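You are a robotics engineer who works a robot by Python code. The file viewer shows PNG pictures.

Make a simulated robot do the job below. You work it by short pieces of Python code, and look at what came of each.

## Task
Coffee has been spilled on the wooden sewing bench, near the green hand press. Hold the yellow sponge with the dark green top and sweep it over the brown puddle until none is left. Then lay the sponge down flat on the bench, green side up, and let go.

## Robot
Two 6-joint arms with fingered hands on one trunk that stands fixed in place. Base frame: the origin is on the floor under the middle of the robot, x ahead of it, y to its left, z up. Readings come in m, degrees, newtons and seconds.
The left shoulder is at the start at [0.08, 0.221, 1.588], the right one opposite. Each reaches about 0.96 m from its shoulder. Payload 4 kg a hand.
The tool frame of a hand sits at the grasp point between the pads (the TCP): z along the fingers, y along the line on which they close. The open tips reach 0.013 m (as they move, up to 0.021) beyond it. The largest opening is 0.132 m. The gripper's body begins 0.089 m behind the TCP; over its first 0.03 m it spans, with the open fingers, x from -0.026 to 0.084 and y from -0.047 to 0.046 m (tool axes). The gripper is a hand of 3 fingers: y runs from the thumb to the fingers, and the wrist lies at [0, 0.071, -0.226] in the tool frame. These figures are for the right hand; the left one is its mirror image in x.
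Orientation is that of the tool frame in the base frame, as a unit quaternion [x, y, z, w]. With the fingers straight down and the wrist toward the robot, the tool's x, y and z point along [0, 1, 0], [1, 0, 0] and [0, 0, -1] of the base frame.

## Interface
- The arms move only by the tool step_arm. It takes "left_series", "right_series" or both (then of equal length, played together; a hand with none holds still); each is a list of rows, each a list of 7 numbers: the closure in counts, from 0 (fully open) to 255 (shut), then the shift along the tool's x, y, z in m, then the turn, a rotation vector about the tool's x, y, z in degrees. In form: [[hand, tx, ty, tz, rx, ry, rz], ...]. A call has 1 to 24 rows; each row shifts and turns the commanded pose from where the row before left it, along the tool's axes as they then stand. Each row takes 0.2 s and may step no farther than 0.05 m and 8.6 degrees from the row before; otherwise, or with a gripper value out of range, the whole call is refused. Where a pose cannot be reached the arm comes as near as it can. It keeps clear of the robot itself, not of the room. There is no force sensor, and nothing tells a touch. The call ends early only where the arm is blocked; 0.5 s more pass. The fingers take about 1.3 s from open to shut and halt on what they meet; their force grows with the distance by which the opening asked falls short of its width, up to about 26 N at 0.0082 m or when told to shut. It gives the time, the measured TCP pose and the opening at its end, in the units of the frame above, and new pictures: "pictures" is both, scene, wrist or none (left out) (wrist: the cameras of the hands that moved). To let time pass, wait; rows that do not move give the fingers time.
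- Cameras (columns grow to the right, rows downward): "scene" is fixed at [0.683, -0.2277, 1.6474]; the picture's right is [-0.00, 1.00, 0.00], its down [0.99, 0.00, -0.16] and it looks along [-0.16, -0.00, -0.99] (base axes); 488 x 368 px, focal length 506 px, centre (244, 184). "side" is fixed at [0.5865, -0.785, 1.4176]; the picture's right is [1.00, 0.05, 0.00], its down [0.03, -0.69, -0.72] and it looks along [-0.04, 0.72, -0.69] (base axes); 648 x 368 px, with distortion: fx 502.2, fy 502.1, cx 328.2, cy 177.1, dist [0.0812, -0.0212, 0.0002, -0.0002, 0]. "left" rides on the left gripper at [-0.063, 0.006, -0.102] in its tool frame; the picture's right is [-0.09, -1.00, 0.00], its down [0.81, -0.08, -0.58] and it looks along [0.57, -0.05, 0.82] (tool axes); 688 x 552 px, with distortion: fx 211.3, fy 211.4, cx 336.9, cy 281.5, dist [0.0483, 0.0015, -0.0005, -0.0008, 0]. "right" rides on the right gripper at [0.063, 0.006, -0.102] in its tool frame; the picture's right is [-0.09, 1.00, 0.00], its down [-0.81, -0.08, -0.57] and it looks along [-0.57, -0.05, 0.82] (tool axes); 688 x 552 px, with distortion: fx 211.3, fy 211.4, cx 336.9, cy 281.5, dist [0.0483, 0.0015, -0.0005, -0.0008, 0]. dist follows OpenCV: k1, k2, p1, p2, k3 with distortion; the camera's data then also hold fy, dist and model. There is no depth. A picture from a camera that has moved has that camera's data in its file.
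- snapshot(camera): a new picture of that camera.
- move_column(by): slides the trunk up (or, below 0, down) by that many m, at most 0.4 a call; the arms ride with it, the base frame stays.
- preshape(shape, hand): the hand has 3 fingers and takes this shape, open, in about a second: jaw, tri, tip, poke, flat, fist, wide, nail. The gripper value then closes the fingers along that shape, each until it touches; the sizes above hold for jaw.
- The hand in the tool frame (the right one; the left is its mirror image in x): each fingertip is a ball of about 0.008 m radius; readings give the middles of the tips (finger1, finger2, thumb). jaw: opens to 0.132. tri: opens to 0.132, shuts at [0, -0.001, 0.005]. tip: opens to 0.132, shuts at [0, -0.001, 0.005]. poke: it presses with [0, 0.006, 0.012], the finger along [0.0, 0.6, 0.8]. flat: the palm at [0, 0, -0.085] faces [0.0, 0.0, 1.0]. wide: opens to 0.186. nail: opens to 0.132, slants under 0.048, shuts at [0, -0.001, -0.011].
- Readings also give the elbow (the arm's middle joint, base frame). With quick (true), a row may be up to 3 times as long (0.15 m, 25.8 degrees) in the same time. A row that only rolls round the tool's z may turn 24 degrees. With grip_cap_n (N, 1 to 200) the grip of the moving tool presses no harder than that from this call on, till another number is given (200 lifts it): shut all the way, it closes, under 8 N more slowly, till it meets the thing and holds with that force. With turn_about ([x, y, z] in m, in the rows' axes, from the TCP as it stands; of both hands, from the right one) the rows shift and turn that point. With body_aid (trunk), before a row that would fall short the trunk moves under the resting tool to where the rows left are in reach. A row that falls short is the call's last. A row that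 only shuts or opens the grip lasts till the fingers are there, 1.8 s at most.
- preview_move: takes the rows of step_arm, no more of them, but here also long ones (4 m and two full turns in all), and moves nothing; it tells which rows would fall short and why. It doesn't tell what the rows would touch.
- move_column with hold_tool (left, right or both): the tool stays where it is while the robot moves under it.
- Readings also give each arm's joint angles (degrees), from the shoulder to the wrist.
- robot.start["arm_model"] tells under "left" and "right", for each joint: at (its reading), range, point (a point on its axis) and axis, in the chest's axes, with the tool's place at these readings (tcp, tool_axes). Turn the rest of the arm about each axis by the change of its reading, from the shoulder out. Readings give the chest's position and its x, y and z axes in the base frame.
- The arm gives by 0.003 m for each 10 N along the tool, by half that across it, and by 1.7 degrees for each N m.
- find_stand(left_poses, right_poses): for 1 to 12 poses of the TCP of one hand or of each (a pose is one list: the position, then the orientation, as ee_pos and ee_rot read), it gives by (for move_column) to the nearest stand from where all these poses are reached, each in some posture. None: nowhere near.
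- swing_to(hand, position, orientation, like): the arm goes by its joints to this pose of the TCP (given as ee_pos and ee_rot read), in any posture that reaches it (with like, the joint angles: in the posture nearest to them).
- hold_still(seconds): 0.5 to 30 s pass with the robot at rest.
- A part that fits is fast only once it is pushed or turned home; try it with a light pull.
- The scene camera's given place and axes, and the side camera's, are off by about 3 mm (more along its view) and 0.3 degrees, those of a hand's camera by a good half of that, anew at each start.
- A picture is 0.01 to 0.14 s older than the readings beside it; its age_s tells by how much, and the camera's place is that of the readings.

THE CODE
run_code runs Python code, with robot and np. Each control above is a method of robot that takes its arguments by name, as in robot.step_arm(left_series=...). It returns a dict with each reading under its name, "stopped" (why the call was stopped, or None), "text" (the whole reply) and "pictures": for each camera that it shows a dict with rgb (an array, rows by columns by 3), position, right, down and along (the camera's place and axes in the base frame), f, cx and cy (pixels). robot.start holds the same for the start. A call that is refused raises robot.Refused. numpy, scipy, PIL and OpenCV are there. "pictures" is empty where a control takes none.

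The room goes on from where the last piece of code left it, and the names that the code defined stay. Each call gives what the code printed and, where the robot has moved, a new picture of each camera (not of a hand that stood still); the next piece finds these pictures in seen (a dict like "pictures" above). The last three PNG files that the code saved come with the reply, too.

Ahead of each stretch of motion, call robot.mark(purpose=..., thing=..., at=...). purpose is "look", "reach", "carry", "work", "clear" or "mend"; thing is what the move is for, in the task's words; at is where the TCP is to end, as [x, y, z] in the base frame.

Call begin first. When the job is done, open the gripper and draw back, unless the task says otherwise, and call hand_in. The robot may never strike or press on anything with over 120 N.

Request:
begin()

```text
The code runs in /workdir/runs/start0.
time: 0.0
left_ee_pos: [0.492, -0.0103, 0.9373]
left_ee_rot: [0.707, 0.707, 0.0, -0.001]
left_opening: 0.1319
left_shape: jaw
left_fingertips: [[-0.0118, 0.0735, 0.0043], [0.0117, 0.0746, 0.0056], [0.0, -0.0746, 0.004]]
left_joint angles: [-25.1, 23.5, 0.0, 57.4, 17.9, -116.3, 27.7]
left_elbow: [0.2454, 0.1398, 1.2585]
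right_ee_pos: [0.4366, -0.4851, 0.9358]
right_ee_rot: [0.707, 0.707, 0.0, 0.002]
right_opening: 0.1319
right_shape: jaw
right_fingertips: [[0.0119, 0.0743, 0.0056], [-0.0115, 0.0743, 0.0053], [-0.001, -0.0752, 0.0045]]
right_joint angles: [31.4, 16.6, 0.0, 68.5, -22.3, -117.6, -35.8]
right_elbow: [0.2021, -0.2942, 1.2418]
trunk travel left (down, up): [-0.84, 0.0]
chest position: [0.0202, -0.0185, 1.589]
chest axes: [[0.9999, 0.0001, -0.0126], [0.0, 0.9999, 0.0112], [0.0126, -0.0112, 0.9999]]
at 0 s; pictures: scene, right, left, side
```

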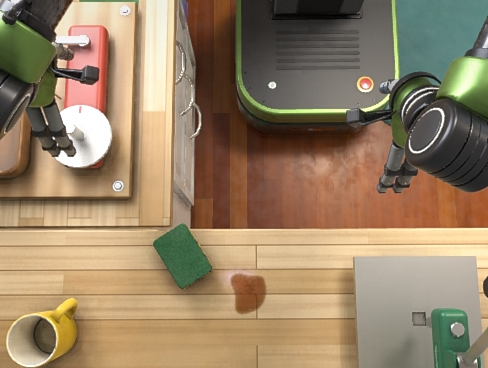

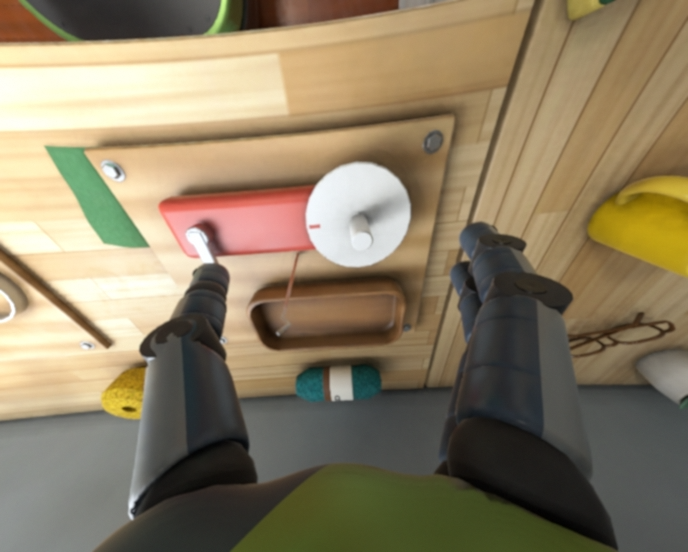

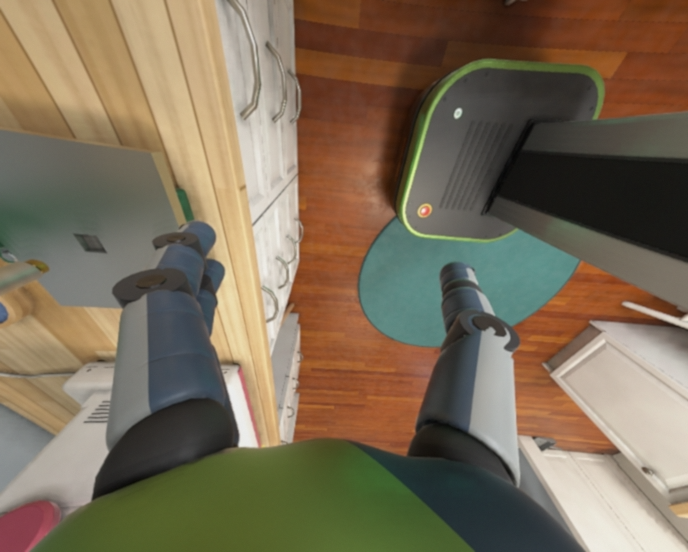

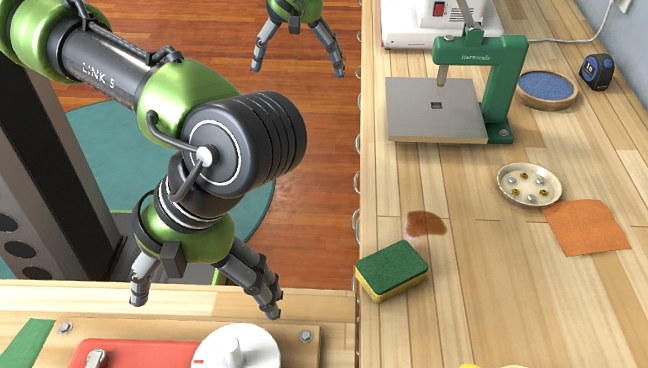

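```python
from PIL import Image
import cv2
print(robot.start.keys())
P=robot.start['pictures']
for k,v in P.items():
    print(k,{a:(b if a!='rgb' else b.shape) for a,b in v.items()})
print(robot.start['arm_model'])
def crop(img,x0,y0,x1,y1,s,name):
    im=Image.fromarray(img[y0:y1,x0:x1]).resize(((x1-x0)*s,(y1-y0)*s),Image.BICUBIC); im.save(name)
crop(P['scene']['rgb'],130,200,290,330,7,'a.png')
crop(P['side']['rgb'],335,190,475,320,7,'b.png')
crop(P['side']['rgb'],0,0,648,368,2,'c.png')
```

```text
dict_keys(['stopped', 'text', 'time', 'left_ee_pos', 'left_ee_rot', 'left_opening', 'left_shape', 'left_fingertips', 'left_joint angles', 'left_elbow', 'right_ee_pos', 'right_ee_rot', 'right_opening', 'right_shape', 'right_fingertips', 'right_joint angles', 'right_elbow', 'trunk travel left (down, up)', 'chest position', 'chest axes', 'pictures', 'arm_model'])
scene {'position': array([ 0.683 , -0.2277,  1.6474]), 'right': array([-0.0014,  1.    ,  0.    ]), 'down': array([ 0.9865,  0.0014, -0.1641]), 'along': array([-1.641e-01, -2.000e-04, -9.865e-01]), 'f': 505.5, 'cx': 244.0, 'cy': 184.0, 'age_s': 0.036, 'rgb': (368, 488, 3)}
right {'position': array([ 0.4419, -0.4209,  1.0395]), 'right': array([ 0.9958, -0.0908,  0.005 ]), 'down': array([-0.0771, -0.8142,  0.5755]), 'along': array([-0.0483, -0.5735, -0.8178]), 'f': 211.3, 'cx': 336.9, 'cy': 281.5, 'fy': 211.4, 'dist': array([ 0.0483,  0.0015, -0.0005, -0.0008,  0.    ]), 'model': 'radial', 'age_s': 0.037, 'rgb': (552, 688, 3)}
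left {'position': array([ 0.4964, -0.0734,  1.0378]), 'right': array([-0.9959, -0.091 ,  0.0014]), 'down': array([-0.0735,  0.8131,  0.5774]), 'along': array([-0.0537,  0.5749, -0.8164]), 'f': 211.3, 'cx': 336.9, 'cy': 281.5, 'fy': 211.4, 'dist': array([ 0.0483,  0.0015, -0.0005, -0.0008,  0.    ]), 'model': 'radial', 'age_s': 0.05, 'rgb': (552, 688, 3)}
side {'position': array([ 0.5865, -0.785 ,  1.4176]), 'right': array([0.9987, 0.0502, 0.    ]), 'down': array([ 0.0348, -0.6932, -0.7199]), 'along': array([-0.0361,  0.719 , -0.6941]), 'f': 502.2, 'cx': 328.2, 'cy': 177.1, 'fy': 502.1, 'dist': array([ 0.0812, -0.0212,  0.0002, -0.0002,  0.    ]), 'model': 'radial', 'age_s': 0.047, 'rgb': (368, 648, 3)}
{'left': {'at': [-25.14, 23.55, 0.0, 57.41, 17.87, -116.25, 27.74], 'range': [[-107.0, 107.0], [-66.0, 124.0], [0.0, 0.0], [2.0, 147.0], [-164.0, 164.0], [-115.0, 115.0], [-172.0, 172.0]], 'point': [[0.0588, 0.2398, 0.1005], [0.0601, 0.2386, -0.0031], [0.102, 0.2184, -0.1055], [0.2313, 0.1565, -0.3286], [0.3244, 0.1125, -0.3817], [0.5327, 0.0145, -0.4145], [0.4891, 0.0135, -0.4692]], 'axis': [[-0.0126, 0.0112, 0.9999], [-0.4249, -0.9052, 0.0048], [0.0, 0.0, 0.0], [-0.4249, -0.9052, 0.0048], [-0.8959, 0.4213, 0.1412], [-0.3646, -0.8786, 0.3083], [0.624, 0.0152, 0.7813]], 'slides': [False, False, False, False, False, False, False], 'tcp': [0.4675, 0.01, -0.6417], 'tool_axes': [[0.001, 0.9998, -0.0202], [0.9997, -0.0005, 0.0243], [0.0242, -0.0202, -0.9995]]}, 'right': {'at': [31.37, 16.63, 0.0, 68.48, -22.32, -117.63, -35.85], 'range': [[-107.0, 107.0], [-66.0, 124.0], [0.0, 0.0], [2.0, 147.0], [-164.0, 164.0], [-115.0, 115.0], [-172.0, 172.0]], 'point': [[0.0587, -0.2018, 0.1055], [0.06, -0.203, 0.0019], [0.0888, -0.221, -0.1054], [0.187, -0.2817, -0.3441], [0.2779, -0.3373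, -0.3895], [0.476, -0.4582, -0.4055], [0.4326, -0.4595, -0.4604]], 'axis': [[0.0126, -0.0112, -0.9999], [-0.5207, -0.8537, 0.003], [0.0, 0.0, 0.0], [-0.5207, -0.8537, 0.003], [0.8516, -0.5196, -0.0687], [-0.4588, -0.8024, 0.3817], [-0.6195, -0.0191, -0.7847]], 'slides': [False, False, False, False, False, False, False], 'tcp': [0.4121, -0.4636, -0.633], 'tool_axes': [[-0.0011, 0.9997, -0.0234], [0.9996, 0.0018, 0.0299], [0.03, -0.0234, -0.9993]]}}
at 0 s; pictures: a.png, b.png, c.png
```

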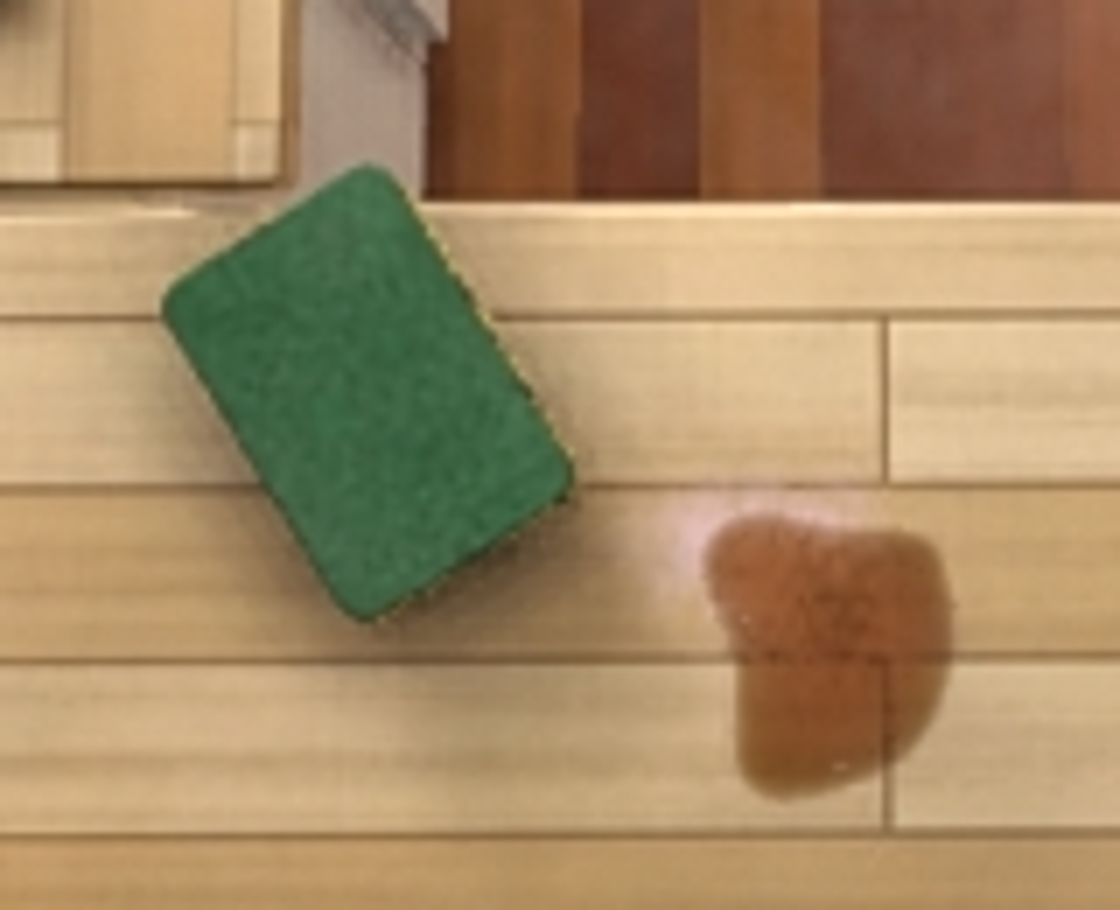

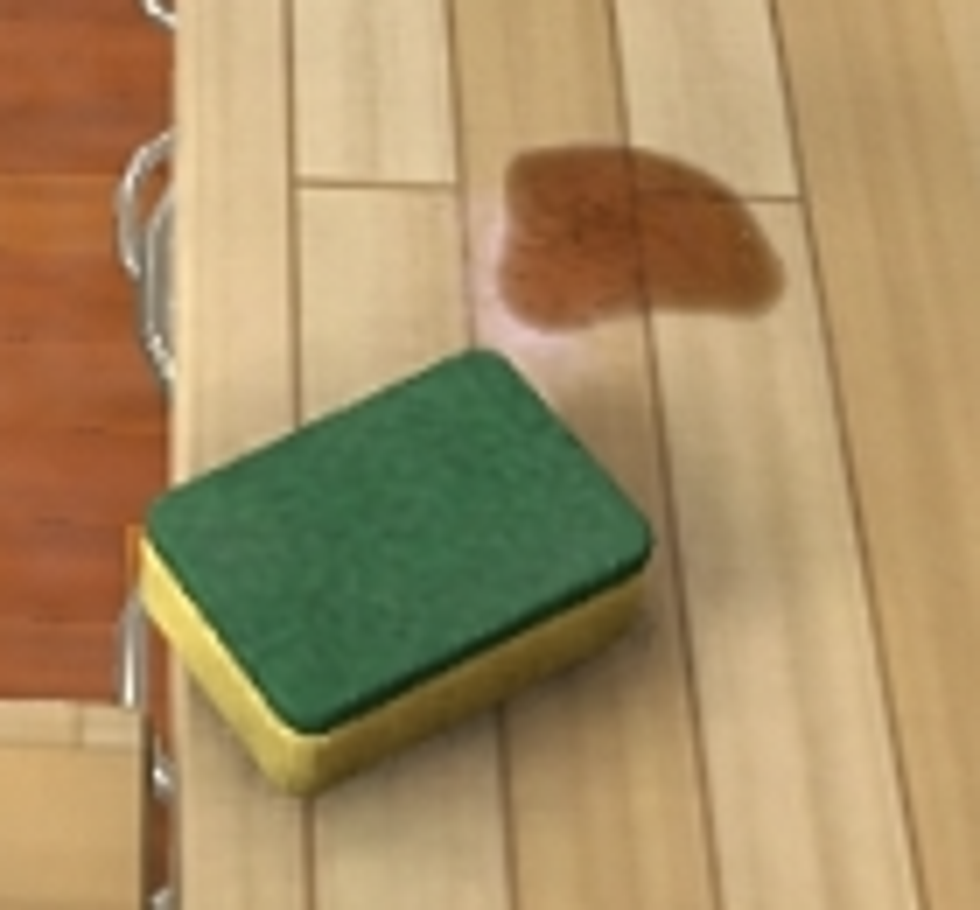

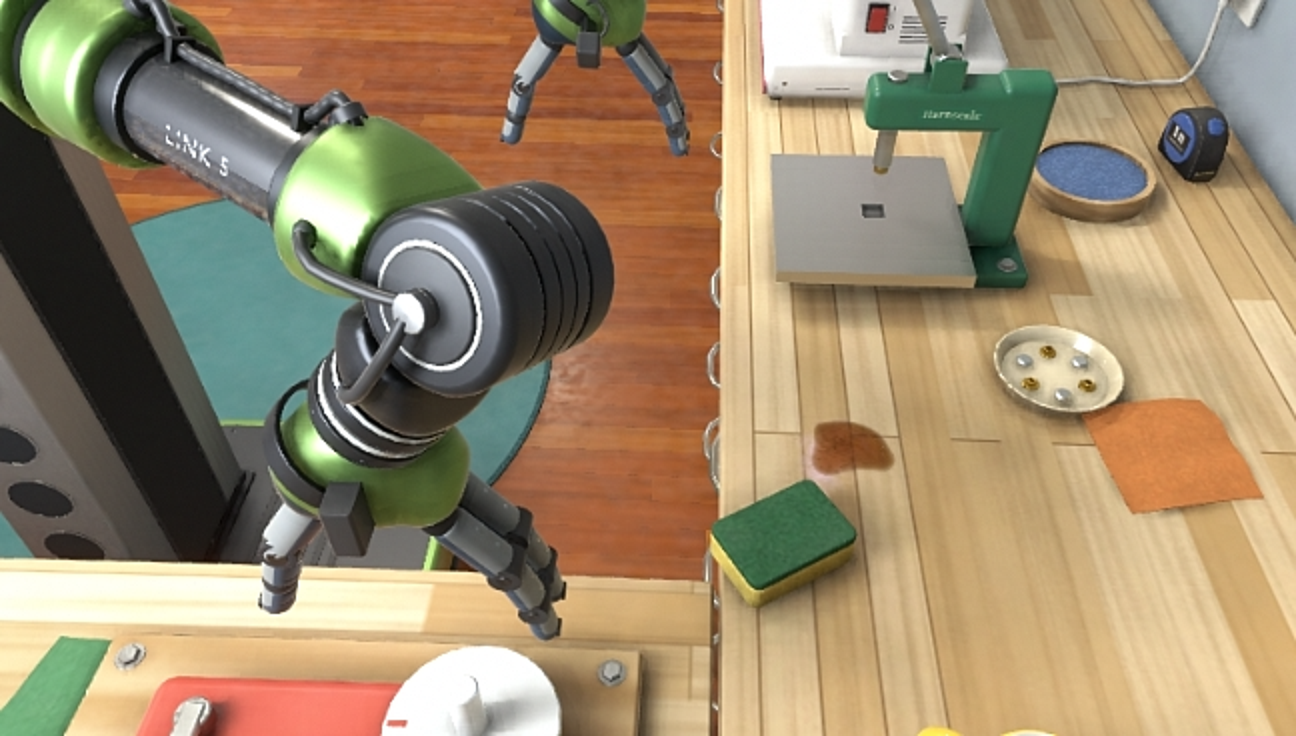

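```python
from scipy.spatial.transform import Rotation as R
def ray(c,u,v):
    K=np.array([[c['f'],0,c['cx']],[0,c.get('fy',c['f']),c['cy']],[0,0,1.]])
    d=np.array(c.get('dist',np.zeros(5)),float)
    p=cv2.undistortPointsIter(np.array([[[u,v]]],float),K,d,None,None,(cv2.TERM_CRITERIA_COUNT|cv2.TERM_CRITERIA_EPS,100,1e-9))[0,0]
    r=p[0]*np.array(c['right'])+p[1]*np.array(c['down'])+np.array(c['along'])
    return np.array(c['position']),r/np.linalg.norm(r)
def proj(c,X):
    K=np.array([[c['f'],0,c['cx']],[0,c.get('fy',c['f']),c['cy']],[0,0,1.]])
    d=np.array(c.get('dist',np.zeros(5)),float)
    X=np.atleast_2d(X)-c['position']
    Y=np.stack([X@c['right'],X@c['down'],X@c['along']],1)
    return cv2.projectPoints(Y,np.zeros(3),np.zeros(3),K,d)[0][:,0]
def tri(*rs):
    A=np.zeros((3,3));b=np.zeros(3)
    for o,d in rs:
        M=np.eye(3)-np.outer(d,d);A+=M;b+=M@o
    X=np.linalg.solve(A,b)
    return X,[np.linalg.norm(np.cross(X-o,d)) for o,d in rs]
def onz(c,u,v,z):
    o,d=ray(c,u,v);return o+d*(z-o[2])/d[2]
np.set_printoptions(precision=4,suppress=True)
S=P['scene'];D=P['side']
sa=lambda x,y:(130+x/7-.5,200+y/7-.5)
sb=lambda x,y:(335+x/7-.5,190+y/7-.5)
for n,a,b in [('j1',(886,318),(295,183)),('j2',(886,486),(457,186)),('j3',(886,832),(803,201)),('bubble',(840,767),(745,232)),
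  ('c1',(372,160),(143,512)),('c2',(160,300),(310,735)),('c3',(362,625),(657,545)),('c4',(578,480),(483,345))]:
    print(n,tri(ray(S,*sa(*a)),ray(D,*sb(*b))))
```

```text
j1 (array([ 0.6421, -0.2067,  0.7712]), [np.float64(0.0014958569963298585), np.float64(0.001495856996329903)])
j2 (array([ 0.6822, -0.2067,  0.7723]), [np.float64(0.002219966821355447), np.float64(0.0022199668213556865)])
j3 (array([ 0.7648, -0.207 ,  0.7724]), [np.float64(0.0015432783125449824), np.float64(0.0015432783125449928)])
bubble (array([ 0.7496, -0.218 ,  0.7727]), [np.float64(0.0015204807568710392), np.float64(0.001520480756870946)])
c1 (array([ 0.6057, -0.3302,  0.8022]), [np.float64(0.0019825734264922244), np.float64(0.0019825734264920783)])
c2 (array([ 0.6396, -0.3806,  0.7983]), [np.float64(0.0012596077647707411), np.float64(0.001259607764770739)])
c3 (array([ 0.7148, -0.3305,  0.7992]), [np.float64(0.001923813679591904), np.float64(0.001923813679592136)])
c4 (array([ 0.681 , -0.28  ,  0.8015]), [np.float64(0.0020446984261698596), np.float64(0.0020446984261698223)])
at 0 s; pictures: none, as the robot has not moved
```

```python
def maskhsv(img,lo,hi):
    return cv2.inRange(cv2.cvtColor(img,cv2.COLOR_RGB2HSV),lo,hi)
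def green_rect(c,box,z):
    x0,y0,x1,y1=box
    big=cv2.resize(c['rgb'][y0:y1,x0:x1],None,fx=4,fy=4,interpolation=cv2.INTER_CUBIC)
    m=((big[...,1].astype(int)-big[...,0])>12).astype(np.uint8)
    cs=max(cv2.findContours(m,cv2.RETR_EXTERNAL,cv2.CHAIN_APPROX_NONE)[0],key=cv2.contourArea)[:,0]
    pts=np.array([onz(c,x0+(u+.5)/4-.5,y0+(v+.5)/4-.5,z)[:2] for u,v in cs])
    return cv2.minAreaRect((pts*1000).astype(np.float32))
print(green_rect(S,(140,215,225,300),0.801)); print(green_rect(D,(345,230,440,310),0.801))
pud=np.array([onz(S,*sa(*p),0.772) for p in [(705,560),(760,515),(850,530),(925,535),(952,620),(935,700),(885,770),(790,800),(740,770),(735,650)]])
print(pud, pud.min(0),pud.max(0))
print('knob',tri(ray(S,72,130),ray(D,232,344)))
print('disc',tri(ray(S,84,107),ray(D,198,361)))
print('edge',onz(S,244,229,0.772),'press',onz(S,354,257,0.785),'mug',onz(S,72,301,0.85))
for h in ['right','left']:
    p=np.array(robot.start[h+'_ee_pos']);Rm=R.from_quat(robot.start[h+'_ee_rot'])
    T=p+Rm.apply(robot.start[h+'_fingertips']); print(h,T,proj(S,T),proj(D,T))
def Rdown(yaw):  # yaw: direction of tool y in the base, degrees
    return R.from_euler('z',yaw,degrees=True)*R.from_matrix(np.array([[0,1,0],[1,0,0],[0,0,-1.]]).T)
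poses=[list(p)+list(Rdown(y).as_quat()) for p,y in [((0.66,-0.33,0.9),-56.3),((0.66,-0.33,0.80),-56.3),((0.725,-0.30,0.80),-90),((0.725,-0.14,0.80),-90),((0.725,-0.14,0.80),-56)]]
print(robot.find_stand(right_poses=poses))
```

```text
((662.18212890625, -330.8004455566406), (93.01762390136719, 62.77791213989258), 32.855201721191406)
((657.9097290039062, -331.0174255371094), (95.21629333496094, 65.28665161132812), 32.51654052734375)
[[ 0.7022 -0.2511  0.772 ]
 [ 0.6914 -0.2378  0.772 ]
 [ 0.695  -0.2158  0.772 ]
 [ 0.6961 -0.1976  0.772 ]
 [ 0.7164 -0.1911  0.772 ]
 [ 0.7354 -0.1953  0.772 ]
 [ 0.7518 -0.2075  0.772 ]
 [ 0.7589 -0.2303  0.772 ]
 [ 0.7519 -0.2424  0.772 ]
 [ 0.7236 -0.2437  0.772 ]] [ 0.6914 -0.2511  0.772 ] [ 0.7589 -0.1911  0.772 ]
knob (array([ 0.4636, -0.5015,  0.8688]), [np.float64(0.003108567173512567), np.float64(0.0031085671735125247)])
disc (array([ 0.4129, -0.5   ,  0.8215]), [np.float64(0.00044300973987178234), np.float64(0.000443009739871733)])
edge [ 0.6163 -0.2278  0.772 ] press [ 0.6643 -0.0419  0.785 ] mug [ 0.7334 -0.4924  0.85  ]
right [[ 0.5109 -0.4732  0.9304]
 [ 0.5109 -0.4966  0.9307]
 [ 0.3614 -0.4861  0.9311]] [[ 75.456  147.9641]
 [ 59.2875 147.8822]
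 [ 72.2996  50.8392]] [[274.731  295.0193]
 [271.8938 313.6031]
 [137.3691 300.0796]]
left [[ 0.5655 -0.0221  0.9329]
 [ 0.5666  0.0014  0.9316]
 [ 0.4174 -0.0103  0.9334]] [[387.6469 185.1315]
 [403.817  186.053 ]
 [391.1945  86.3001]] [[338.0477  74.3751]
 [339.128   67.7922]
 [255.2015  68.0082]]
{'stopped': None, 'text': 'by: None', 'by': None, 'pictures': {}}
at 0 s; pictures: scene, side
```

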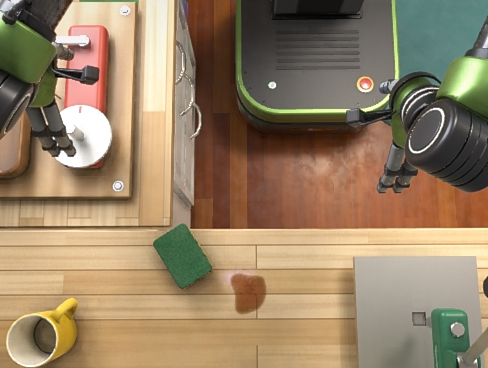

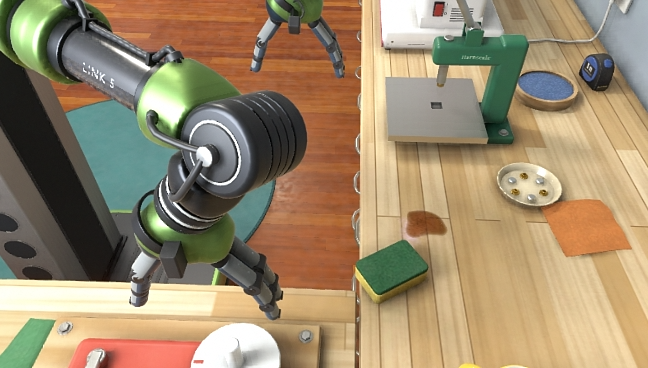

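```python
for h in ['right','left']:
  for p in [(0.66,-0.33,0.80),(0.725,-0.28,0.80),(0.725,-0.16,0.80)]:
    out=[]
    for y in [33,0,-30,-57,-90,-120,-147,180,123,90,60]:
        r=robot.find_stand(**{h+'_poses':[list(p)+list(Rdown(y).as_quat())]})
        out.append((y,r['by']))
    print(h,p,out)
```

```text
right (0.66, -0.33, 0.8) [(33, None), (0, None), (-30, None), (-57, None), (-90, -0.3), (-120, -0.5), (-147, -0.4), (180, -0.4), (123, -0.4), (90, -0.4), (60, -0.3)]
right (0.725, -0.28, 0.8) [(33, None), (0, None), (-30, None), (-57, None), (-90, -0.4), (-120, -0.5), (-147, -0.5), (180, -0.2), (123, -0.5), (90, -0.5), (60, None)]
right (0.725, -0.16, 0.8) [(33, None), (0, None), (-30, None), (-57, None), (-90, -0.5), (-120, -0.5), (-147, -0.5), (180, -0.3), (123, -0.5), (90, -0.4), (60, None)]
left (0.66, -0.33, 0.8) [(33, None), (0, None), (-30, None), (-57, None), (-90, None), (-120, None), (-147, None), (180, None), (123, None), (90, None), (60, None)]
left (0.725, -0.28, 0.8) [(33, None), (0, None), (-30, None), (-57, None), (-90, None), (-120, None), (-147, None), (180, None), (123, None), (90, None), (60, None)]
left (0.725, -0.16, 0.8) [(33, None), (0, None), (-30, None), (-57, None), (-90, None), (-120, None), (-147, None), (180, None), (123, None), (90, None), (60, None)]
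at 0 s; pictures: scene, side
```

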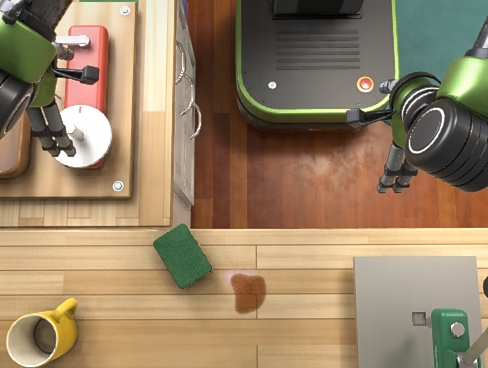

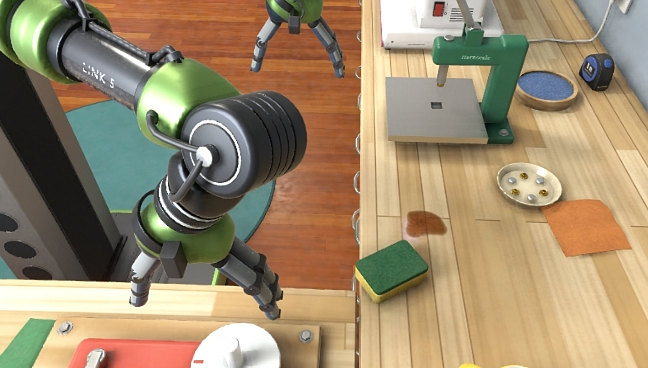

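```python
from scipy.optimize import least_squares
AM=robot.start['arm_model']
C0=np.array(robot.start['chest position']);CA=np.array(robot.start['chest axes']).T
def fk(h,q,dz=0,full=False):
    m=AM[h];Rr=np.eye(3);t=np.zeros(3);pts=[]
    for i in range(7):
        a=np.array(m['axis'][i]);p=np.array(m['point'][i]);pts.append(Rr@p+t)
        if np.linalg.norm(a)<.5: continue
        Ri=R.from_rotvec(a/np.linalg.norm(a)*np.radians(q[i]-m['at'][i])).as_matrix()
        t=t+Rr@(p-Ri@p);Rr=Rr@Ri
    c=C0+[0,0,dz]
    pos=c+CA@(Rr@np.array(m['tcp'])+t);rot=CA@Rr@np.array(m['tool_axes']).T
    if full: return pos,rot,np.array([c+CA@p for p in pts])
    return pos,rot
print(fk('right',AM['right']['at'],full=True))
idx=[0,1,3,4,5,6]
def ik(h,p,Rt,dz,q0):
    rg=np.array(AM[h]['range'])[idx]
    def f(x):
        q=np.zeros(7);q[idx]=x;a,b=fk(h,q,dz)
        return np.r_[a-p,0.2*(R.from_matrix(b)*Rt.inv()).as_rotvec()]
    s=least_squares(f,np.clip(np.array(q0)[idx],rg[:,0]+.1,rg[:,1]-.1),bounds=(rg[:,0],rg[:,1]),max_nfev=60)
    q=np.zeros(7);q[idx]=s.x
    return q,np.linalg.norm(s.fun)
import time
t0=time.time()
q0=AM['right']['at']
for dz in [-0.2,-0.3,-0.4,-0.5]:
  for yaw,lean in [(-57,0),(-57,15),(-57,25),(-90,0),(-90,15),(-90,25),(-147,0),(123,0),(123,-15),(90,0),(90,-15)]:
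    o=[]
    for p in [(0.66,-0.33,0.80),(0.725,-0.16,0.80)]:
        Rt=Rdown(yaw)*R.from_euler('y',lean,degrees=True)
        best=None
        for s in [q0,[0,20,0,50,-60,-60,-90],[0,20,0,50,60,-60,90],[0,20,0,50,0,-30,160],[0,20,0,50,0,-30,-160]]:
            q,e=ik('right',np.array(p),Rt,dz,s)
            if best is None or e<best[1]-1e-4:best=(q,e)
            if e<1e-4:break
        o.append((best[0].round().astype(int).tolist(),round(best[1],3)))
    print(dz,yaw,lean,Rt.apply([0,0,1]).round(2),o)
  if time.time()-t0>40:break
```

```text
(array([ 0.4243, -0.4749,  0.9457]), array([[-0.0014,  0.9999,  0.0174],
       [ 0.9999,  0.0016, -0.0122],
       [-0.0122,  0.0173, -0.9998]]), array([[ 0.0802, -0.2215,  1.6915],
       [ 0.0802, -0.2215,  1.5879],
       [ 0.1077, -0.2383,  1.48  ],
       [ 0.2028, -0.2963,  1.2394],
       [ 0.2932, -0.3514,  1.1923],
       [ 0.491 , -0.4721,  1.1724],
       [ 0.447 , -0.4728,  1.118 ]]))
-0.2 -57 0 [ 0.  0. -1.] [([15, 55, 0, 12, 26, -96, 38], np.float64(0.01)), ([0, 55, 0, 12, 33, -85, 49], np.float64(0.035))]
-0.2 -57 15 [ 0.22  0.14 -0.97] [([19, 42, 0, 34, 34, -102, 32], np.float64(0.0)), ([2, 54, 0, 12, 40, -82, 37], np.float64(0.01))]
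-0.2 -57 25 [ 0.35  0.23 -0.91] [([22, 37, 0, 42, 40, -102, 26], np.float64(0.0)), ([5, 46, 0, 25, 45, -84, 33], np.float64(0.0))]
-0.2 -90 0 [ 0.  0. -1.] [([17, 43, 0, 35, 38, -91, 69], np.float64(0.0)), ([1, 55, 0, 12, 43, -70, 73], np.float64(0.013))]
-0.2 -90 15 [ 0.26  0.   -0.97] [([19, 29, 0, 58, 42, -89, 64], np.float64(0.0)), ([1, 37, 0, 44, 43, -72, 73], np.float64(0.0))]
-0.2 -90 25 [ 0.42  0.   -0.91] [([20, 22, 0, 66, 46, -84, 57], np.float64(0.0)), ([1, 29, 0, 55, 45, -68, 68], np.float64(0.0))]
-0.2 -147 0 [ 0.  0. -1.] [([16, 26, 0, 63, 32, -64, 123], np.float64(0.0)), ([-2, 36, 0, 46, 26, -50, 138], np.float64(0.0))]
-0.2 123 0 [ 0.  0. -1.] [([5, 27, 0, 62, -34, -66, -120], np.float64(0.0)), ([-11, 48, 0, 25, -42, -63, -95], np.float64(0.0))]
-0.2 123 -15 [ 0.22  0.14 -0.97] [([9, 19, 0, 73, -24, -56, -120], np.float64(0.0)), ([-9, 31, 0, 53, -36, -59, -97], np.float64(0.0))]
-0.2 90 0 [ 0.  0. -1.] [([4, 35, 0, 49, -40, -83, -89], np.float64(0.0)), ([-11, 55, 0, 12, -40, -75, -65], np.float64(0.021))]
-0.2 90 -15 [ 0.26 -0.   -0.97] [([4, 23, 0, 67, -40, -76, -83], np.float64(0.0)), ([-13, 41, 0, 36, -43, -78, -62], np.float64(0.0))]
-0.3 -57 0 [ 0.  0. -1.] [([15, 52, 0, 32, 28, -115, 48], np.float64(0.013)), ([0, 63, 0, 12, 33, -97, 55], np.float64(0.007))]
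-0.3 -57 15 [ 0.22  0.14 -0.97] [([19, 37, 0, 58, 39, -115, 45], np.float64(0.014)), ([3, 45, 0, 46, 41, -103, 54], np.float64(0.0))]
-0.3 -57 25 [ 0.35  0.23 -0.91] [([22, 33, 0, 65, 45, -115, 39], np.float64(0.003)), ([5, 38, 0, 56, 46, -101, 50], np.float64(0.0))]
-0.3 -90 0 [ 0.  0. -1.] [([17, 38, 0, 59, 40, -107, 82], np.float64(0.0)), ([1, 48, 0, 42, 40, -91, 89], np.float64(0.0))]
-0.3 -90 15 [ 0.26  0.   -0.97] [([19, 28, 0, 75, 43, -101, 75], np.float64(0.0)), ([1, 34, 0, 65, 40, -86, 86], np.float64(0.0))]
-0.3 -90 25 [ 0.42  0.   -0.91] [([20, 22, 0, 83, 46, -96, 69], np.float64(0.0)), ([1, 28, 0, 74, 41, -80, 81], np.float64(0.0))]
-0.3 -147 0 [ 0.  0. -1.] [([16, 27, 0, 79, 30, -78, 132], np.float64(0.0)), ([-2, 34, 0, 66, 21, -66, 147], np.float64(0.0))]
-0.3 123 0 [ 0.  0. -1.] [([5, 27, 0, 79, -31, -80, -130], np.float64(0.0)), ([-11, 41, 0, 55, -37, -81, -111], np.float64(0.0))]
-0.3 123 -15 [ 0.22  0.14 -0.97] [([9, 20, 0, 88, -21, -71, -127], np.float64(0.0)), ([-9, 30, 0, 72, -32, -74, -107], np.float64(0.0))]
-0.3 90 0 [ 0.  0. -1.] [([4, 33, 0, 68, -40, -96, -100], np.float64(0.0)), ([-12, 52, 0, 34, -39, -94, -78], np.float64(0.0))]
-0.3 90 -15 [ 0.26 -0.   -0.97] [([4, 23, 0, 83, -39, -88, -94], np.float64(0.0)), ([-13, 37, 0, 60, -42, -92, -76], np.float64(0.0))]
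-0.4 -57 0 [ 0.  0. -1.] [([15, 75, 0, 2, 27, -115, 45], np.float64(0.037)), ([0, 59, 0, 36, 37, -115, 68], np.float64(0.002))]
-0.4 -57 15 [ 0.22  0.14 -0.97] [([19, 34, 0, 78, 46, -115, 59], np.float64(0.06)), ([3, 46, 0, 61, 45, -115, 65], np.float64(0.0))]
-0.4 -57 25 [ 0.35  0.23 -0.91] [([22, 31, 0, 82, 52, -115, 53], np.float64(0.043)), ([5, 40, 0, 70, 49, -111, 61], np.float64(0.0))]
-0.4 -90 0 [ 0.  0. -1.] [([17, 41, 0, 71, 44, -115, 93], np.float64(0.012)), ([1, 48, 0, 58, 41, -103, 100], np.float64(0.0))]
-0.4 -90 15 [ 0.26  0.   -0.97] [([19, 32, 0, 86, 46, -112, 86], np.float64(0.0)), ([1, 38, 0, 76, 41, -97, 95], np.float64(0.0))]
-0.4 -90 25 [ 0.42  0.   -0.91] [([20, 26, 0, 93, 48, -106, 80], np.float64(0.0)), ([1, 31, 0, 85, 40, -92, 90], np.float64(0.0))]
-0.4 -147 0 [ 0.  0. -1.] [([16, 31, 0, 89, 29, -91, 139], np.float64(0.0)), ([-2, 38, 0, 77, 20, -80, 152], np.float64(0.0))]
-0.4 123 0 [ 0.  0. -1.] [([5, 31, 0, 88, -30, -92, -137], np.float64(0.0)), ([-11, 43, 0, 67, -37, -93, -119], np.float64(0.0))]
-0.4 123 -15 [ 0.22  0.14 -0.97] [([9, 25, 0, 98, -20, -85, -132], np.float64(0.0)), ([-9, 34, 0, 83, -31, -86, -115], np.float64(0.0))]
-0.4 90 0 [ 0.  0. -1.] [([4, 37, 0, 79, -42, -107, -110], np.float64(0.0)), ([-12, 51, 0, 52, -41, -108, -90], np.float64(0.0))]
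-0.4 90 -15 [ 0.26 -0.   -0.97] [([4, 28, 0, 93, -39, -100, -103], np.float64(0.0)), ([-13, 40, 0, 72, -44, -103, -86], np.float64(0.0))]
-0.5 -57 0 [ 0.  0. -1.] [([14, 82, 0, 2, 29, -115, 54], np.float64(0.066)), ([0, 84, 0, 2, 35, -111, 63], np.float64(0.021))]
-0.5 -57 15 [ 0.22  0.14 -0.97] [([20, 35, 0, 90, 56, -115, 72], np.float64(0.092)), ([3, 49, 0, 70, 50, -115, 77], np.float64(0.035))]
-0.5 -57 25 [ 0.35  0.23 -0.91] [([23, 33, 0, 93, 60, -115, 67], np.float64(0.071)), ([5, 44, 0, 78, 54, -115, 73], np.float64(0.017))]
-0.5 -90 0 [ 0.  0. -1.] [([18, 44, 0, 80, 50, -115, 105], np.float64(0.049)), ([1, 54, 0, 64, 44, -112, 108], np.float64(0.0))]
-0.5 -90 15 [ 0.26  0.   -0.97] [([19, 37, 0, 93, 51, -115, 97], np.float64(0.02)), ([1, 44, 0, 82, 42, -107, 104], np.float64(0.0))]
-0.5 -90 25 [ 0.42  0.   -0.91] [([20, 34, 0, 99, 52, -115, 91], np.float64(0.0)), ([1, 38, 0, 91, 41, -102, 99], np.float64(0.0))]
-0.5 -147 0 [ 0.  0. -1.] [([16, 39, 0, 94, 30, -102, 146], np.float64(0.0)), ([-2, 45, 0, 83, 19, -91, 156], np.float64(0.0))]
-0.5 123 0 [ 0.  0. -1.] [([5, 39, 0, 94, -31, -103, -144], np.float64(0.0)), ([-11, 49, 0, 73, -38, -102, -127], np.float64(0.0))]
-0.5 123 -15 [ 0.22  0.14 -0.97] [([9, 33, 0, 104, -20, -98, -137], np.float64(0.0)), ([-9, 41, 0, 88, -31, -97, -121], np.float64(0.0))]
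-0.5 90 0 [ 0.  0. -1.] [([4, 44, 0, 84, -46, -115, -119], np.float64(0.004)), ([-12, 57, 0, 58, -45, -115, -99], np.float64(0.007))]
-0.5 90 -15 [ 0.26 -0.   -0.97] [([4, 36, 0, 98, -42, -110, -112], np.float64(0.0)), ([-13, 46, 0, 78, -46, -112, -95], np.float64(0.0))]
at 0 s; pictures: none, as the robot has not moved
```

```python
from PIL import ImageDraw
def overlay(c,box,s,pts,rad=None):
    x0,y0,x1,y1=box
    im=Image.fromarray(c['rgb'][y0:y1,x0:x1]).resize(((x1-x0)*s,(y1-y0)*s),Image.BICUBIC)
    d=ImageDraw.Draw(im)
    if len(pts):
      for X,(u,v) in zip(pts,proj(c,np.array(pts,float))):
        r=(rad*c['f']/((X-c['position'])@c['along'])*s) if rad else 3
        u=(u+.5-x0)*s;v=(v+.5-y0)*s
        d.ellipse([u-abs(r),v-abs(r),u+abs(r),v+abs(r)],outline=(255,0,255))
    return im
def tips(rd,h): return np.array(rd[h+'_ee_pos'])+R.from_quat(rd[h+'_ee_rot']).apply(rd[h+'_fingertips'])
TT=np.vstack([tips(robot.start,'right'),tips(robot.start,'left')])
ims=[overlay(S,(30,20,110,170),6,TT,.008),overlay(S,(360,60,440,210),6,TT,.008)]
W=Image.new('RGB',(960,900));W.paste(ims[0],(0,0));W.paste(ims[1],(480,0));W.save('a.png')
ims=[overlay(D,(120,270,300,330),6,TT,.008),overlay(D,(235,30,415,90),6,TT,.008)]
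W=Image.new('RGB',(1080,720));W.paste(ims[0],(0,0));W.paste(ims[1],(0,360));W.save('b.png')
L=P['left']
overlay(L,(150,0,400,460),3,[[x,y,z] for x in [0.575] for y in [-0.2,-0.1,0,0.1] for z in [0.77,0.72,0.67,0.62]]).save('c.png')
```

```text
at 0 s; pictures: a.png, b.png, c.png
```

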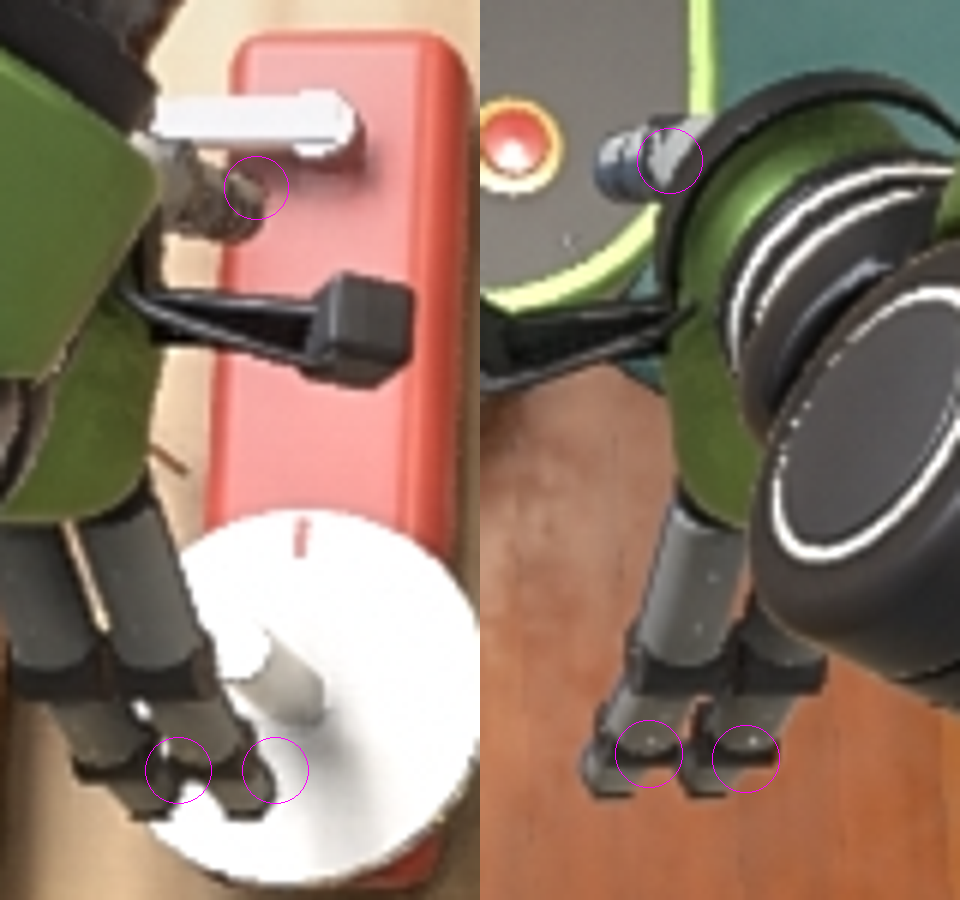

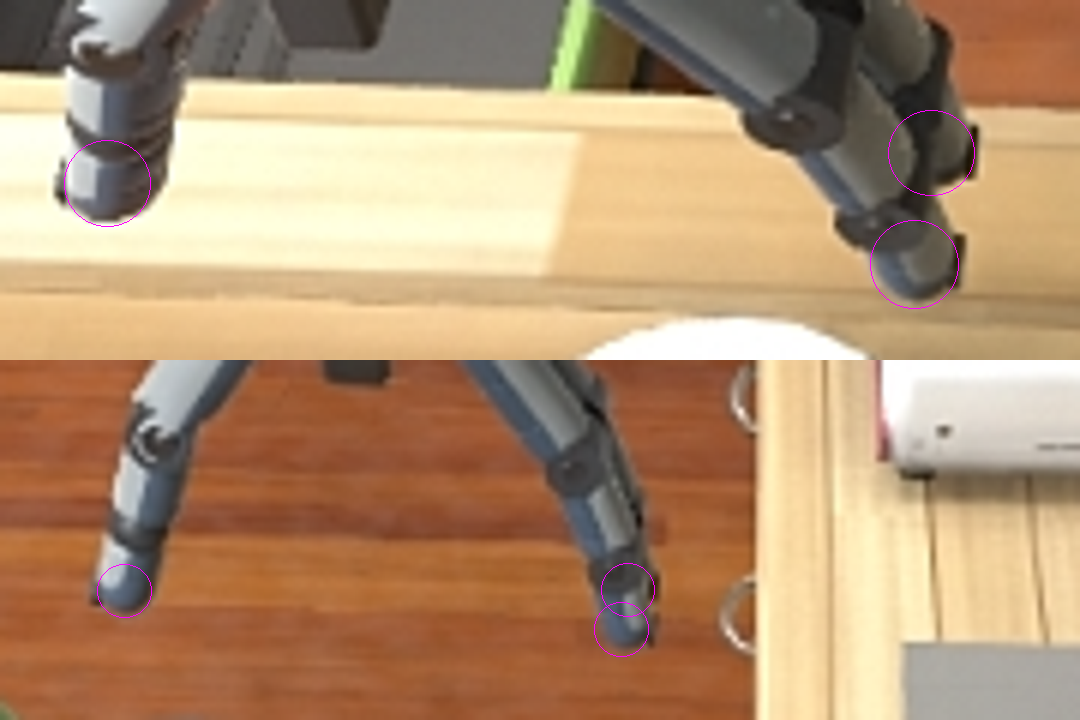

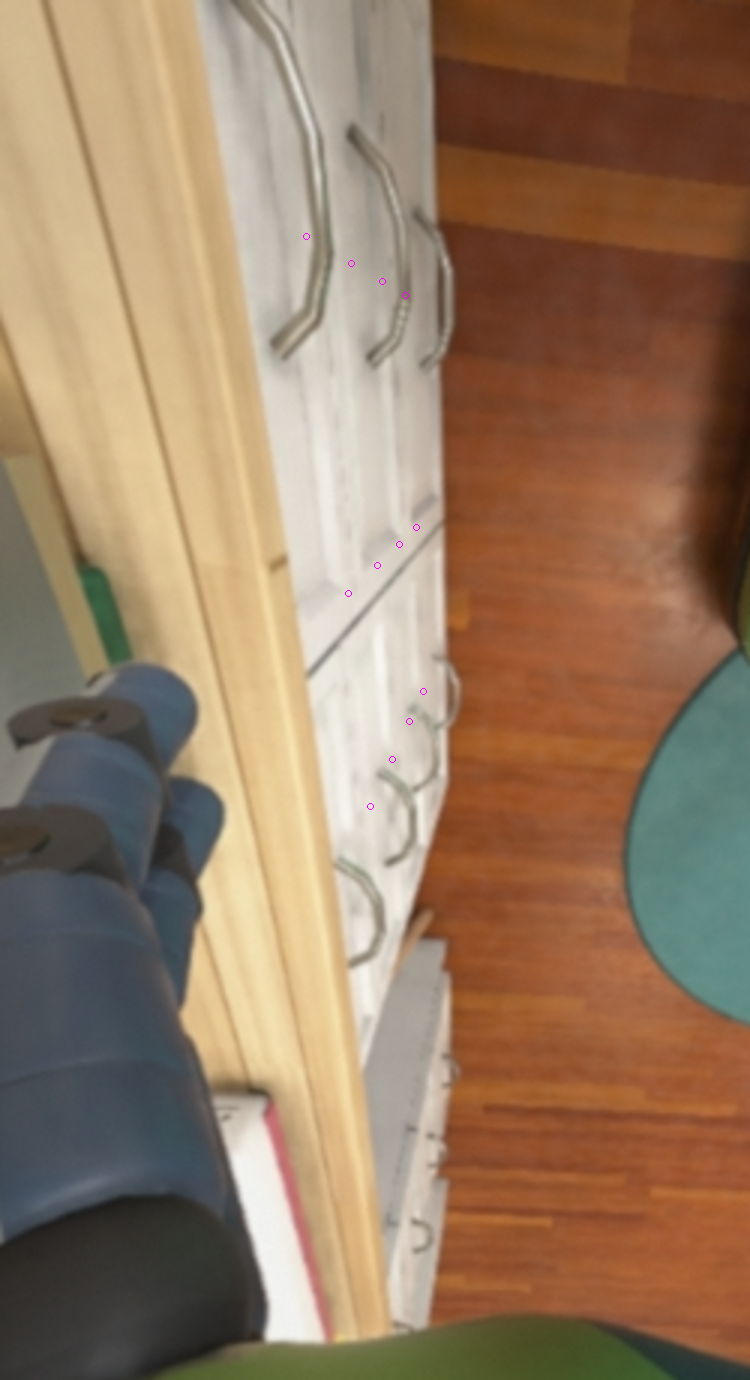

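```python
cmd={'p':np.array(robot.start['right_ee_pos']),'R':R.from_quat(robot.start['right_ee_rot'])}
def rows_for(poses,start=None):
    p,Rc=(cmd['p'],cmd['R']) if start is None else start
    rows=[]
    for g,pp,RR in poses:
        t=Rc.inv().apply(np.array(pp)-p);r=(Rc.inv()*RR).as_rotvec(degrees=True)
        rows.append([float(g),*map(float,t),*map(float,r)]);p,Rc=np.array(pp,float),RR
    return rows
def ease(n,ramp=2):
    w=np.array([min(1,(i+1)/(ramp+1),(n-i)/(ramp+1)) for i in range(n)]);return np.cumsum(w)/w.sum()
def line(p1,R1,n,g0,g1=None,ramp=2,start=None):
    p0,R0=(cmd['p'],cmd['R']) if start is None else start
    g1=g0 if g1 is None else g1
    rv=(R0.inv()*R1).as_rotvec()
    return [(round(g0+(g1-g0)*s),p0+(np.array(p1)-p0)*s,R0*R.from_rotvec(rv*s)) for s in ease(n,ramp)]
def go(poses,**k):
    global last
    r=robot.step_arm(right_series=rows_for(poses),**k)
    cmd['p'],cmd['R']=np.array(poses[-1][1],float),poses[-1][2]
    last=r;print(r['text']);print('cmd',cmd['p'],'err',np.array(r['right_ee_pos'])-cmd['p'],(cmd['R'].inv()*R.from_quat(r['right_ee_rot'])).as_rotvec(degrees=True))
    return r
path=line((0.655,-0.323,0.945),Rdown(122.8),17,0,65)
print(np.array(rows_for(path)).round(3))
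print(robot.preview_move(right_series=rows_for(path))['text'])
for dz in [-0.24,-0.28,-0.32]:
  for p in [(0.657,-0.323,0.945),(0.657,-0.323,0.79),(0.722,-0.30,0.79),(0.722,-0.14,0.79),(0.75,-0.15,0.79)]:
    q,e=ik('right',np.array(p),Rdown(122.8),dz,[5,27,0,62,-34,-66,-120])
    pts=fk('right',q,dz,True)[2];lw=fk('left',AM['left']['at'],dz,True)[2][5]
    dmin=min(np.linalg.norm(pts[3]+(pts[5]-pts[3])*s-lw) for s in np.linspace(0,1,20))
    print(dz,p,q.round(),round(e,4),'elbow',pts[3],'to left wrist',round(dmin,3))
```

```text
[[ 1.     0.004  0.005 -0.    -0.002  0.006 -2.729]
 [ 4.     0.007  0.01  -0.    -0.004  0.012 -5.458]
 [ 9.     0.009  0.016 -0.001 -0.005  0.018 -8.187]
 [13.     0.006  0.017 -0.001 -0.005  0.018 -8.187]
 [17.     0.004  0.018 -0.001 -0.005  0.018 -8.187]
 [22.     0.001  0.018 -0.001 -0.005  0.018 -8.187]
 [26.    -0.001  0.018 -0.001 -0.005  0.018 -8.187]
 [30.    -0.004  0.018 -0.001 -0.005  0.018 -8.187]
 [35.    -0.006  0.017 -0.001 -0.005  0.018 -8.187]
 [39.    -0.009  0.016 -0.001 -0.005  0.018 -8.187]
 [43.    -0.011  0.014 -0.001 -0.005  0.018 -8.187]
 [48.    -0.013  0.013 -0.001 -0.005  0.018 -8.187]
 [52.    -0.015  0.011 -0.001 -0.005  0.018 -8.187]
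 [56.    -0.016  0.009 -0.001 -0.005  0.018 -8.187]
 [61.    -0.017  0.006 -0.001 -0.005  0.018 -8.187]
 [64.    -0.012  0.003 -0.    -0.004  0.012 -5.458]
 [65.    -0.006  0.001 -0.    -0.002  0.006 -2.729]]
every row is in reach
right fingertips at the last pose, as now bent (base frame): [[0.602, -0.265, 0.942], [0.622, -0.252, 0.942], [0.693, -0.384, 0.943]]
-0.24 (0.657, -0.323, 0.945) [   4.   30.    0.   88.  -31.  -91. -135.] 0.0 elbow [ 0.3003 -0.2387  1.0424] to left wrist 0.321
-0.24 (0.657, -0.323, 0.79) [   4.   26.    0.   69.  -33.  -71. -123.] 0.0 elbow [ 0.2758 -0.2368  1.0261] to left wrist 0.273
-0.24 (0.722, -0.3, 0.79) [   2.   39.    0.   46.  -36.  -65. -115.] 0.0 elbow [ 0.346  -0.2299  1.0808] to left wrist 0.263
-0.24 (0.722, -0.14, 0.79) [ -13.   44.    0.   38.  -40.  -71. -100.] 0.0 elbow [ 0.3598 -0.1562  1.1036] to left wrist 0.158
-0.24 (0.75, -0.15, 0.79) [-12.  57.   0.  12. -44. -60. -91.] 0.0032 elbow [ 0.408  -0.1538  1.1746] to left wrist 0.188
-0.28 (0.657, -0.323, 0.945) [   4.   33.    0.   91.  -31.  -96. -138.] 0.0 elbow [ 0.3139 -0.2398  1.0127] to left wrist 0.332
-0.28 (0.657, -0.323, 0.79) [   4.   26.    0.   75.  -32.  -76. -127.] 0.0 elbow [ 0.2769 -0.2369  0.9867] to left wrist 0.284
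-0.28 (0.722, -0.3, 0.79) [   2.   38.    0.   55.  -34.  -71. -120.] 0.0 elbow [ 0.3403 -0.2297  1.0352] to left wrist 0.273
-0.28 (0.722, -0.14, 0.79) [ -13.   42.    0.   48.  -38.  -78. -105.] 0.0 elbow [ 0.3506 -0.1584  1.053 ] to left wrist 0.178
-0.28 (0.75, -0.15, 0.79) [ -12.   49.    0.   34.  -39.  -71. -102.] 0.0 elbow [ 0.3834 -0.1587  1.0929] to left wrist 0.199
-0.32 (0.657, -0.323, 0.945) [   4.   36.    0.   93.  -31. -100. -141.] 0.0 elbow [ 0.3294 -0.241   0.9857] to left wrist 0.341
-0.32 (0.657, -0.323, 0.79) [   4.   27.    0.   81.  -31.  -82. -130.] 0.0 elbow [ 0.282  -0.2373  0.9499] to left wrist 0.297
-0.32 (0.722, -0.3, 0.79) [   2.   38.    0.   62.  -33.  -77. -124.] 0.0 elbow [ 0.3404 -0.2297  0.9953] to left wrist 0.285
-0.32 (0.722, -0.14, 0.79) [ -13.   41.    0.   56.  -38.  -83. -110.] 0.0 elbow [ 0.3486 -0.1588  1.0108] to left wrist 0.199
-0.32 (0.75, -0.15, 0.79) [ -12.   47.    0.   44.  -38.  -78. -108.] 0.0 elbow [ 0.3758 -0.1602  1.0421] to left wrist 0.216
at 0 s; pictures: scene, side
```

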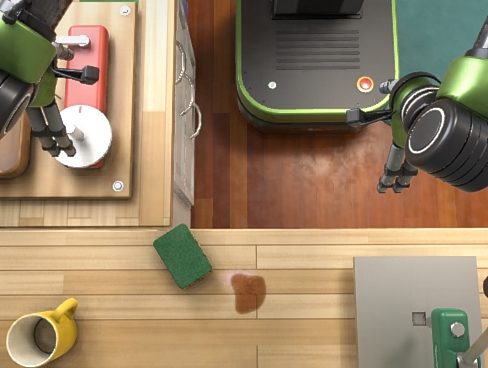

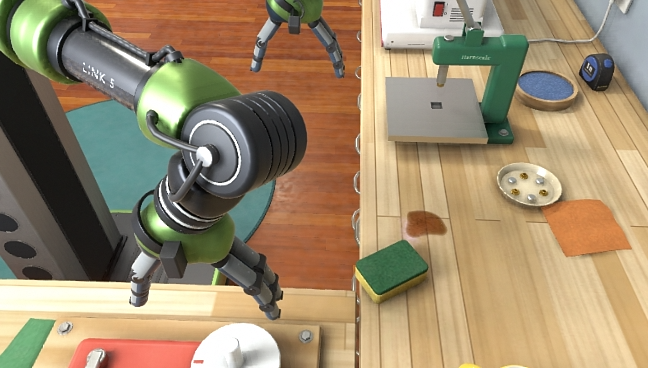

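```python
robot.mark(purpose='reach',thing='yellow sponge with the dark green top',at=[0.655,-0.323,0.945])
r=go(path)
```

```text
time: 4.5
left_ee_pos: [0.4918, -0.0101, 0.9372]
left_ee_rot: [0.707, 0.707, 0.0, -0.002]
left_opening: 0.1319
left_shape: jaw
left_fingertips: [[-0.0118, 0.0735, 0.0043], [0.0117, 0.0746, 0.0056], [0.0, -0.0746, 0.004]]
left_joint angles: [-25.2, 23.5, 0.0, 57.5, 17.9, -116.4, 27.9]
left_elbow: [0.2454, 0.1398, 1.2585]
right_ee_pos: [0.6522, -0.321, 0.9465]
right_ee_rot: [-0.281, 0.96, 0.002, 0.0]
right_opening: 0.1001
right_shape: jaw
right_fingertips: [[0.012, 0.0578, 0.0046], [-0.0125, 0.0579, 0.0047], [-0.0002, -0.0587, 0.0043]]
right_joint angles: [3.1, 23.5, 0.0, 59.8, -36.6, -61.8, -114.2]
right_elbow: [0.2628, -0.2326, 1.2598]
right joints allow a turn about the tool's z of: [50.0, -40.0]
trunk travel left (down, up): [-0.84, 0.0]
chest position: [0.0208, -0.0169, 1.5889]
chest axes: [[0.9999, 0.0002, -0.013], [0.0, 0.9999, 0.0108], [0.013, -0.0108, 0.9999]]
cmd [ 0.655 -0.323  0.945] err [-0.0028  0.002   0.0015] [-0.2198 -0.0647  0.1696]
at 5 s; pictures: scene, right, side
```

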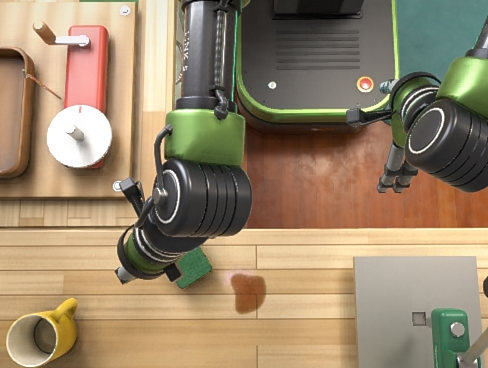

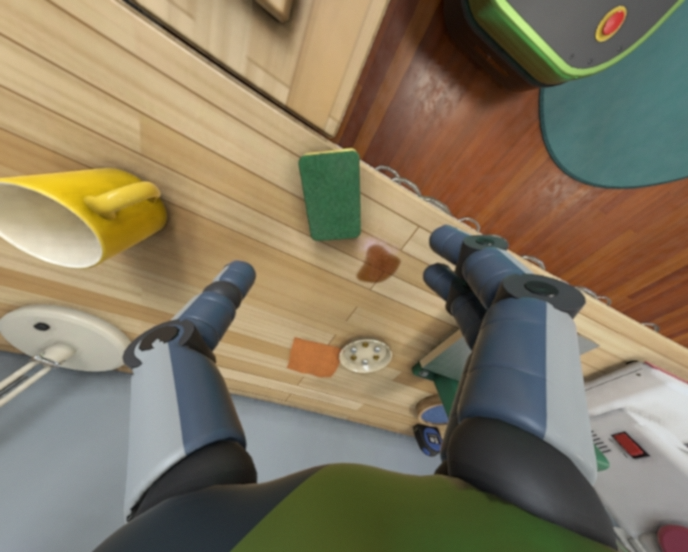

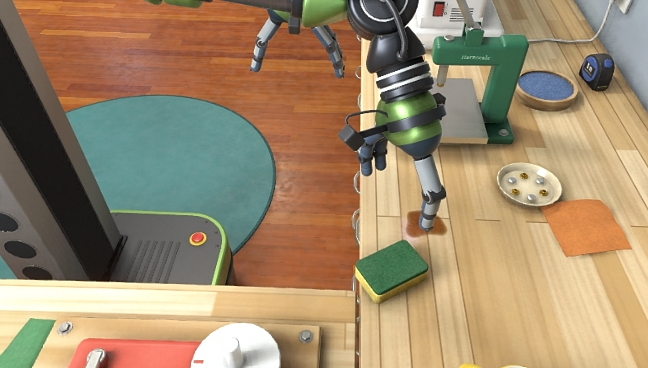

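```python
H1=seen['right'];D1=seen['side'];S1=seen['scene'];rd1=last
print({k:v for k,v in H1.items() if k!='rgb'})
overlay(H1,(280,130,440,300),6,[]).save('a.png')
overlay(D1,(340,130,460,250),8,tips(rd1,'right'),.008).save('b.png')
overlay(H1,(200,200,500,330),4,tips(rd1,'right'),.008).save('c.png')
```

```text
{'position': array([ 0.5965, -0.3482,  1.0494]), 'right': array([-0.4612,  0.8873,  0.0026]), 'down': array([0.7258, 0.3755, 0.5765]), 'along': array([ 0.5106,  0.2678, -0.817 ]), 'f': 211.3, 'cx': 336.9, 'cy': 281.5, 'fy': 211.4, 'dist': array([ 0.0483,  0.0015, -0.0005, -0.0008,  0.    ]), 'model': 'radial', 'age_s': 0.037}
at 5 s; pictures: a.png, b.png, c.png
```

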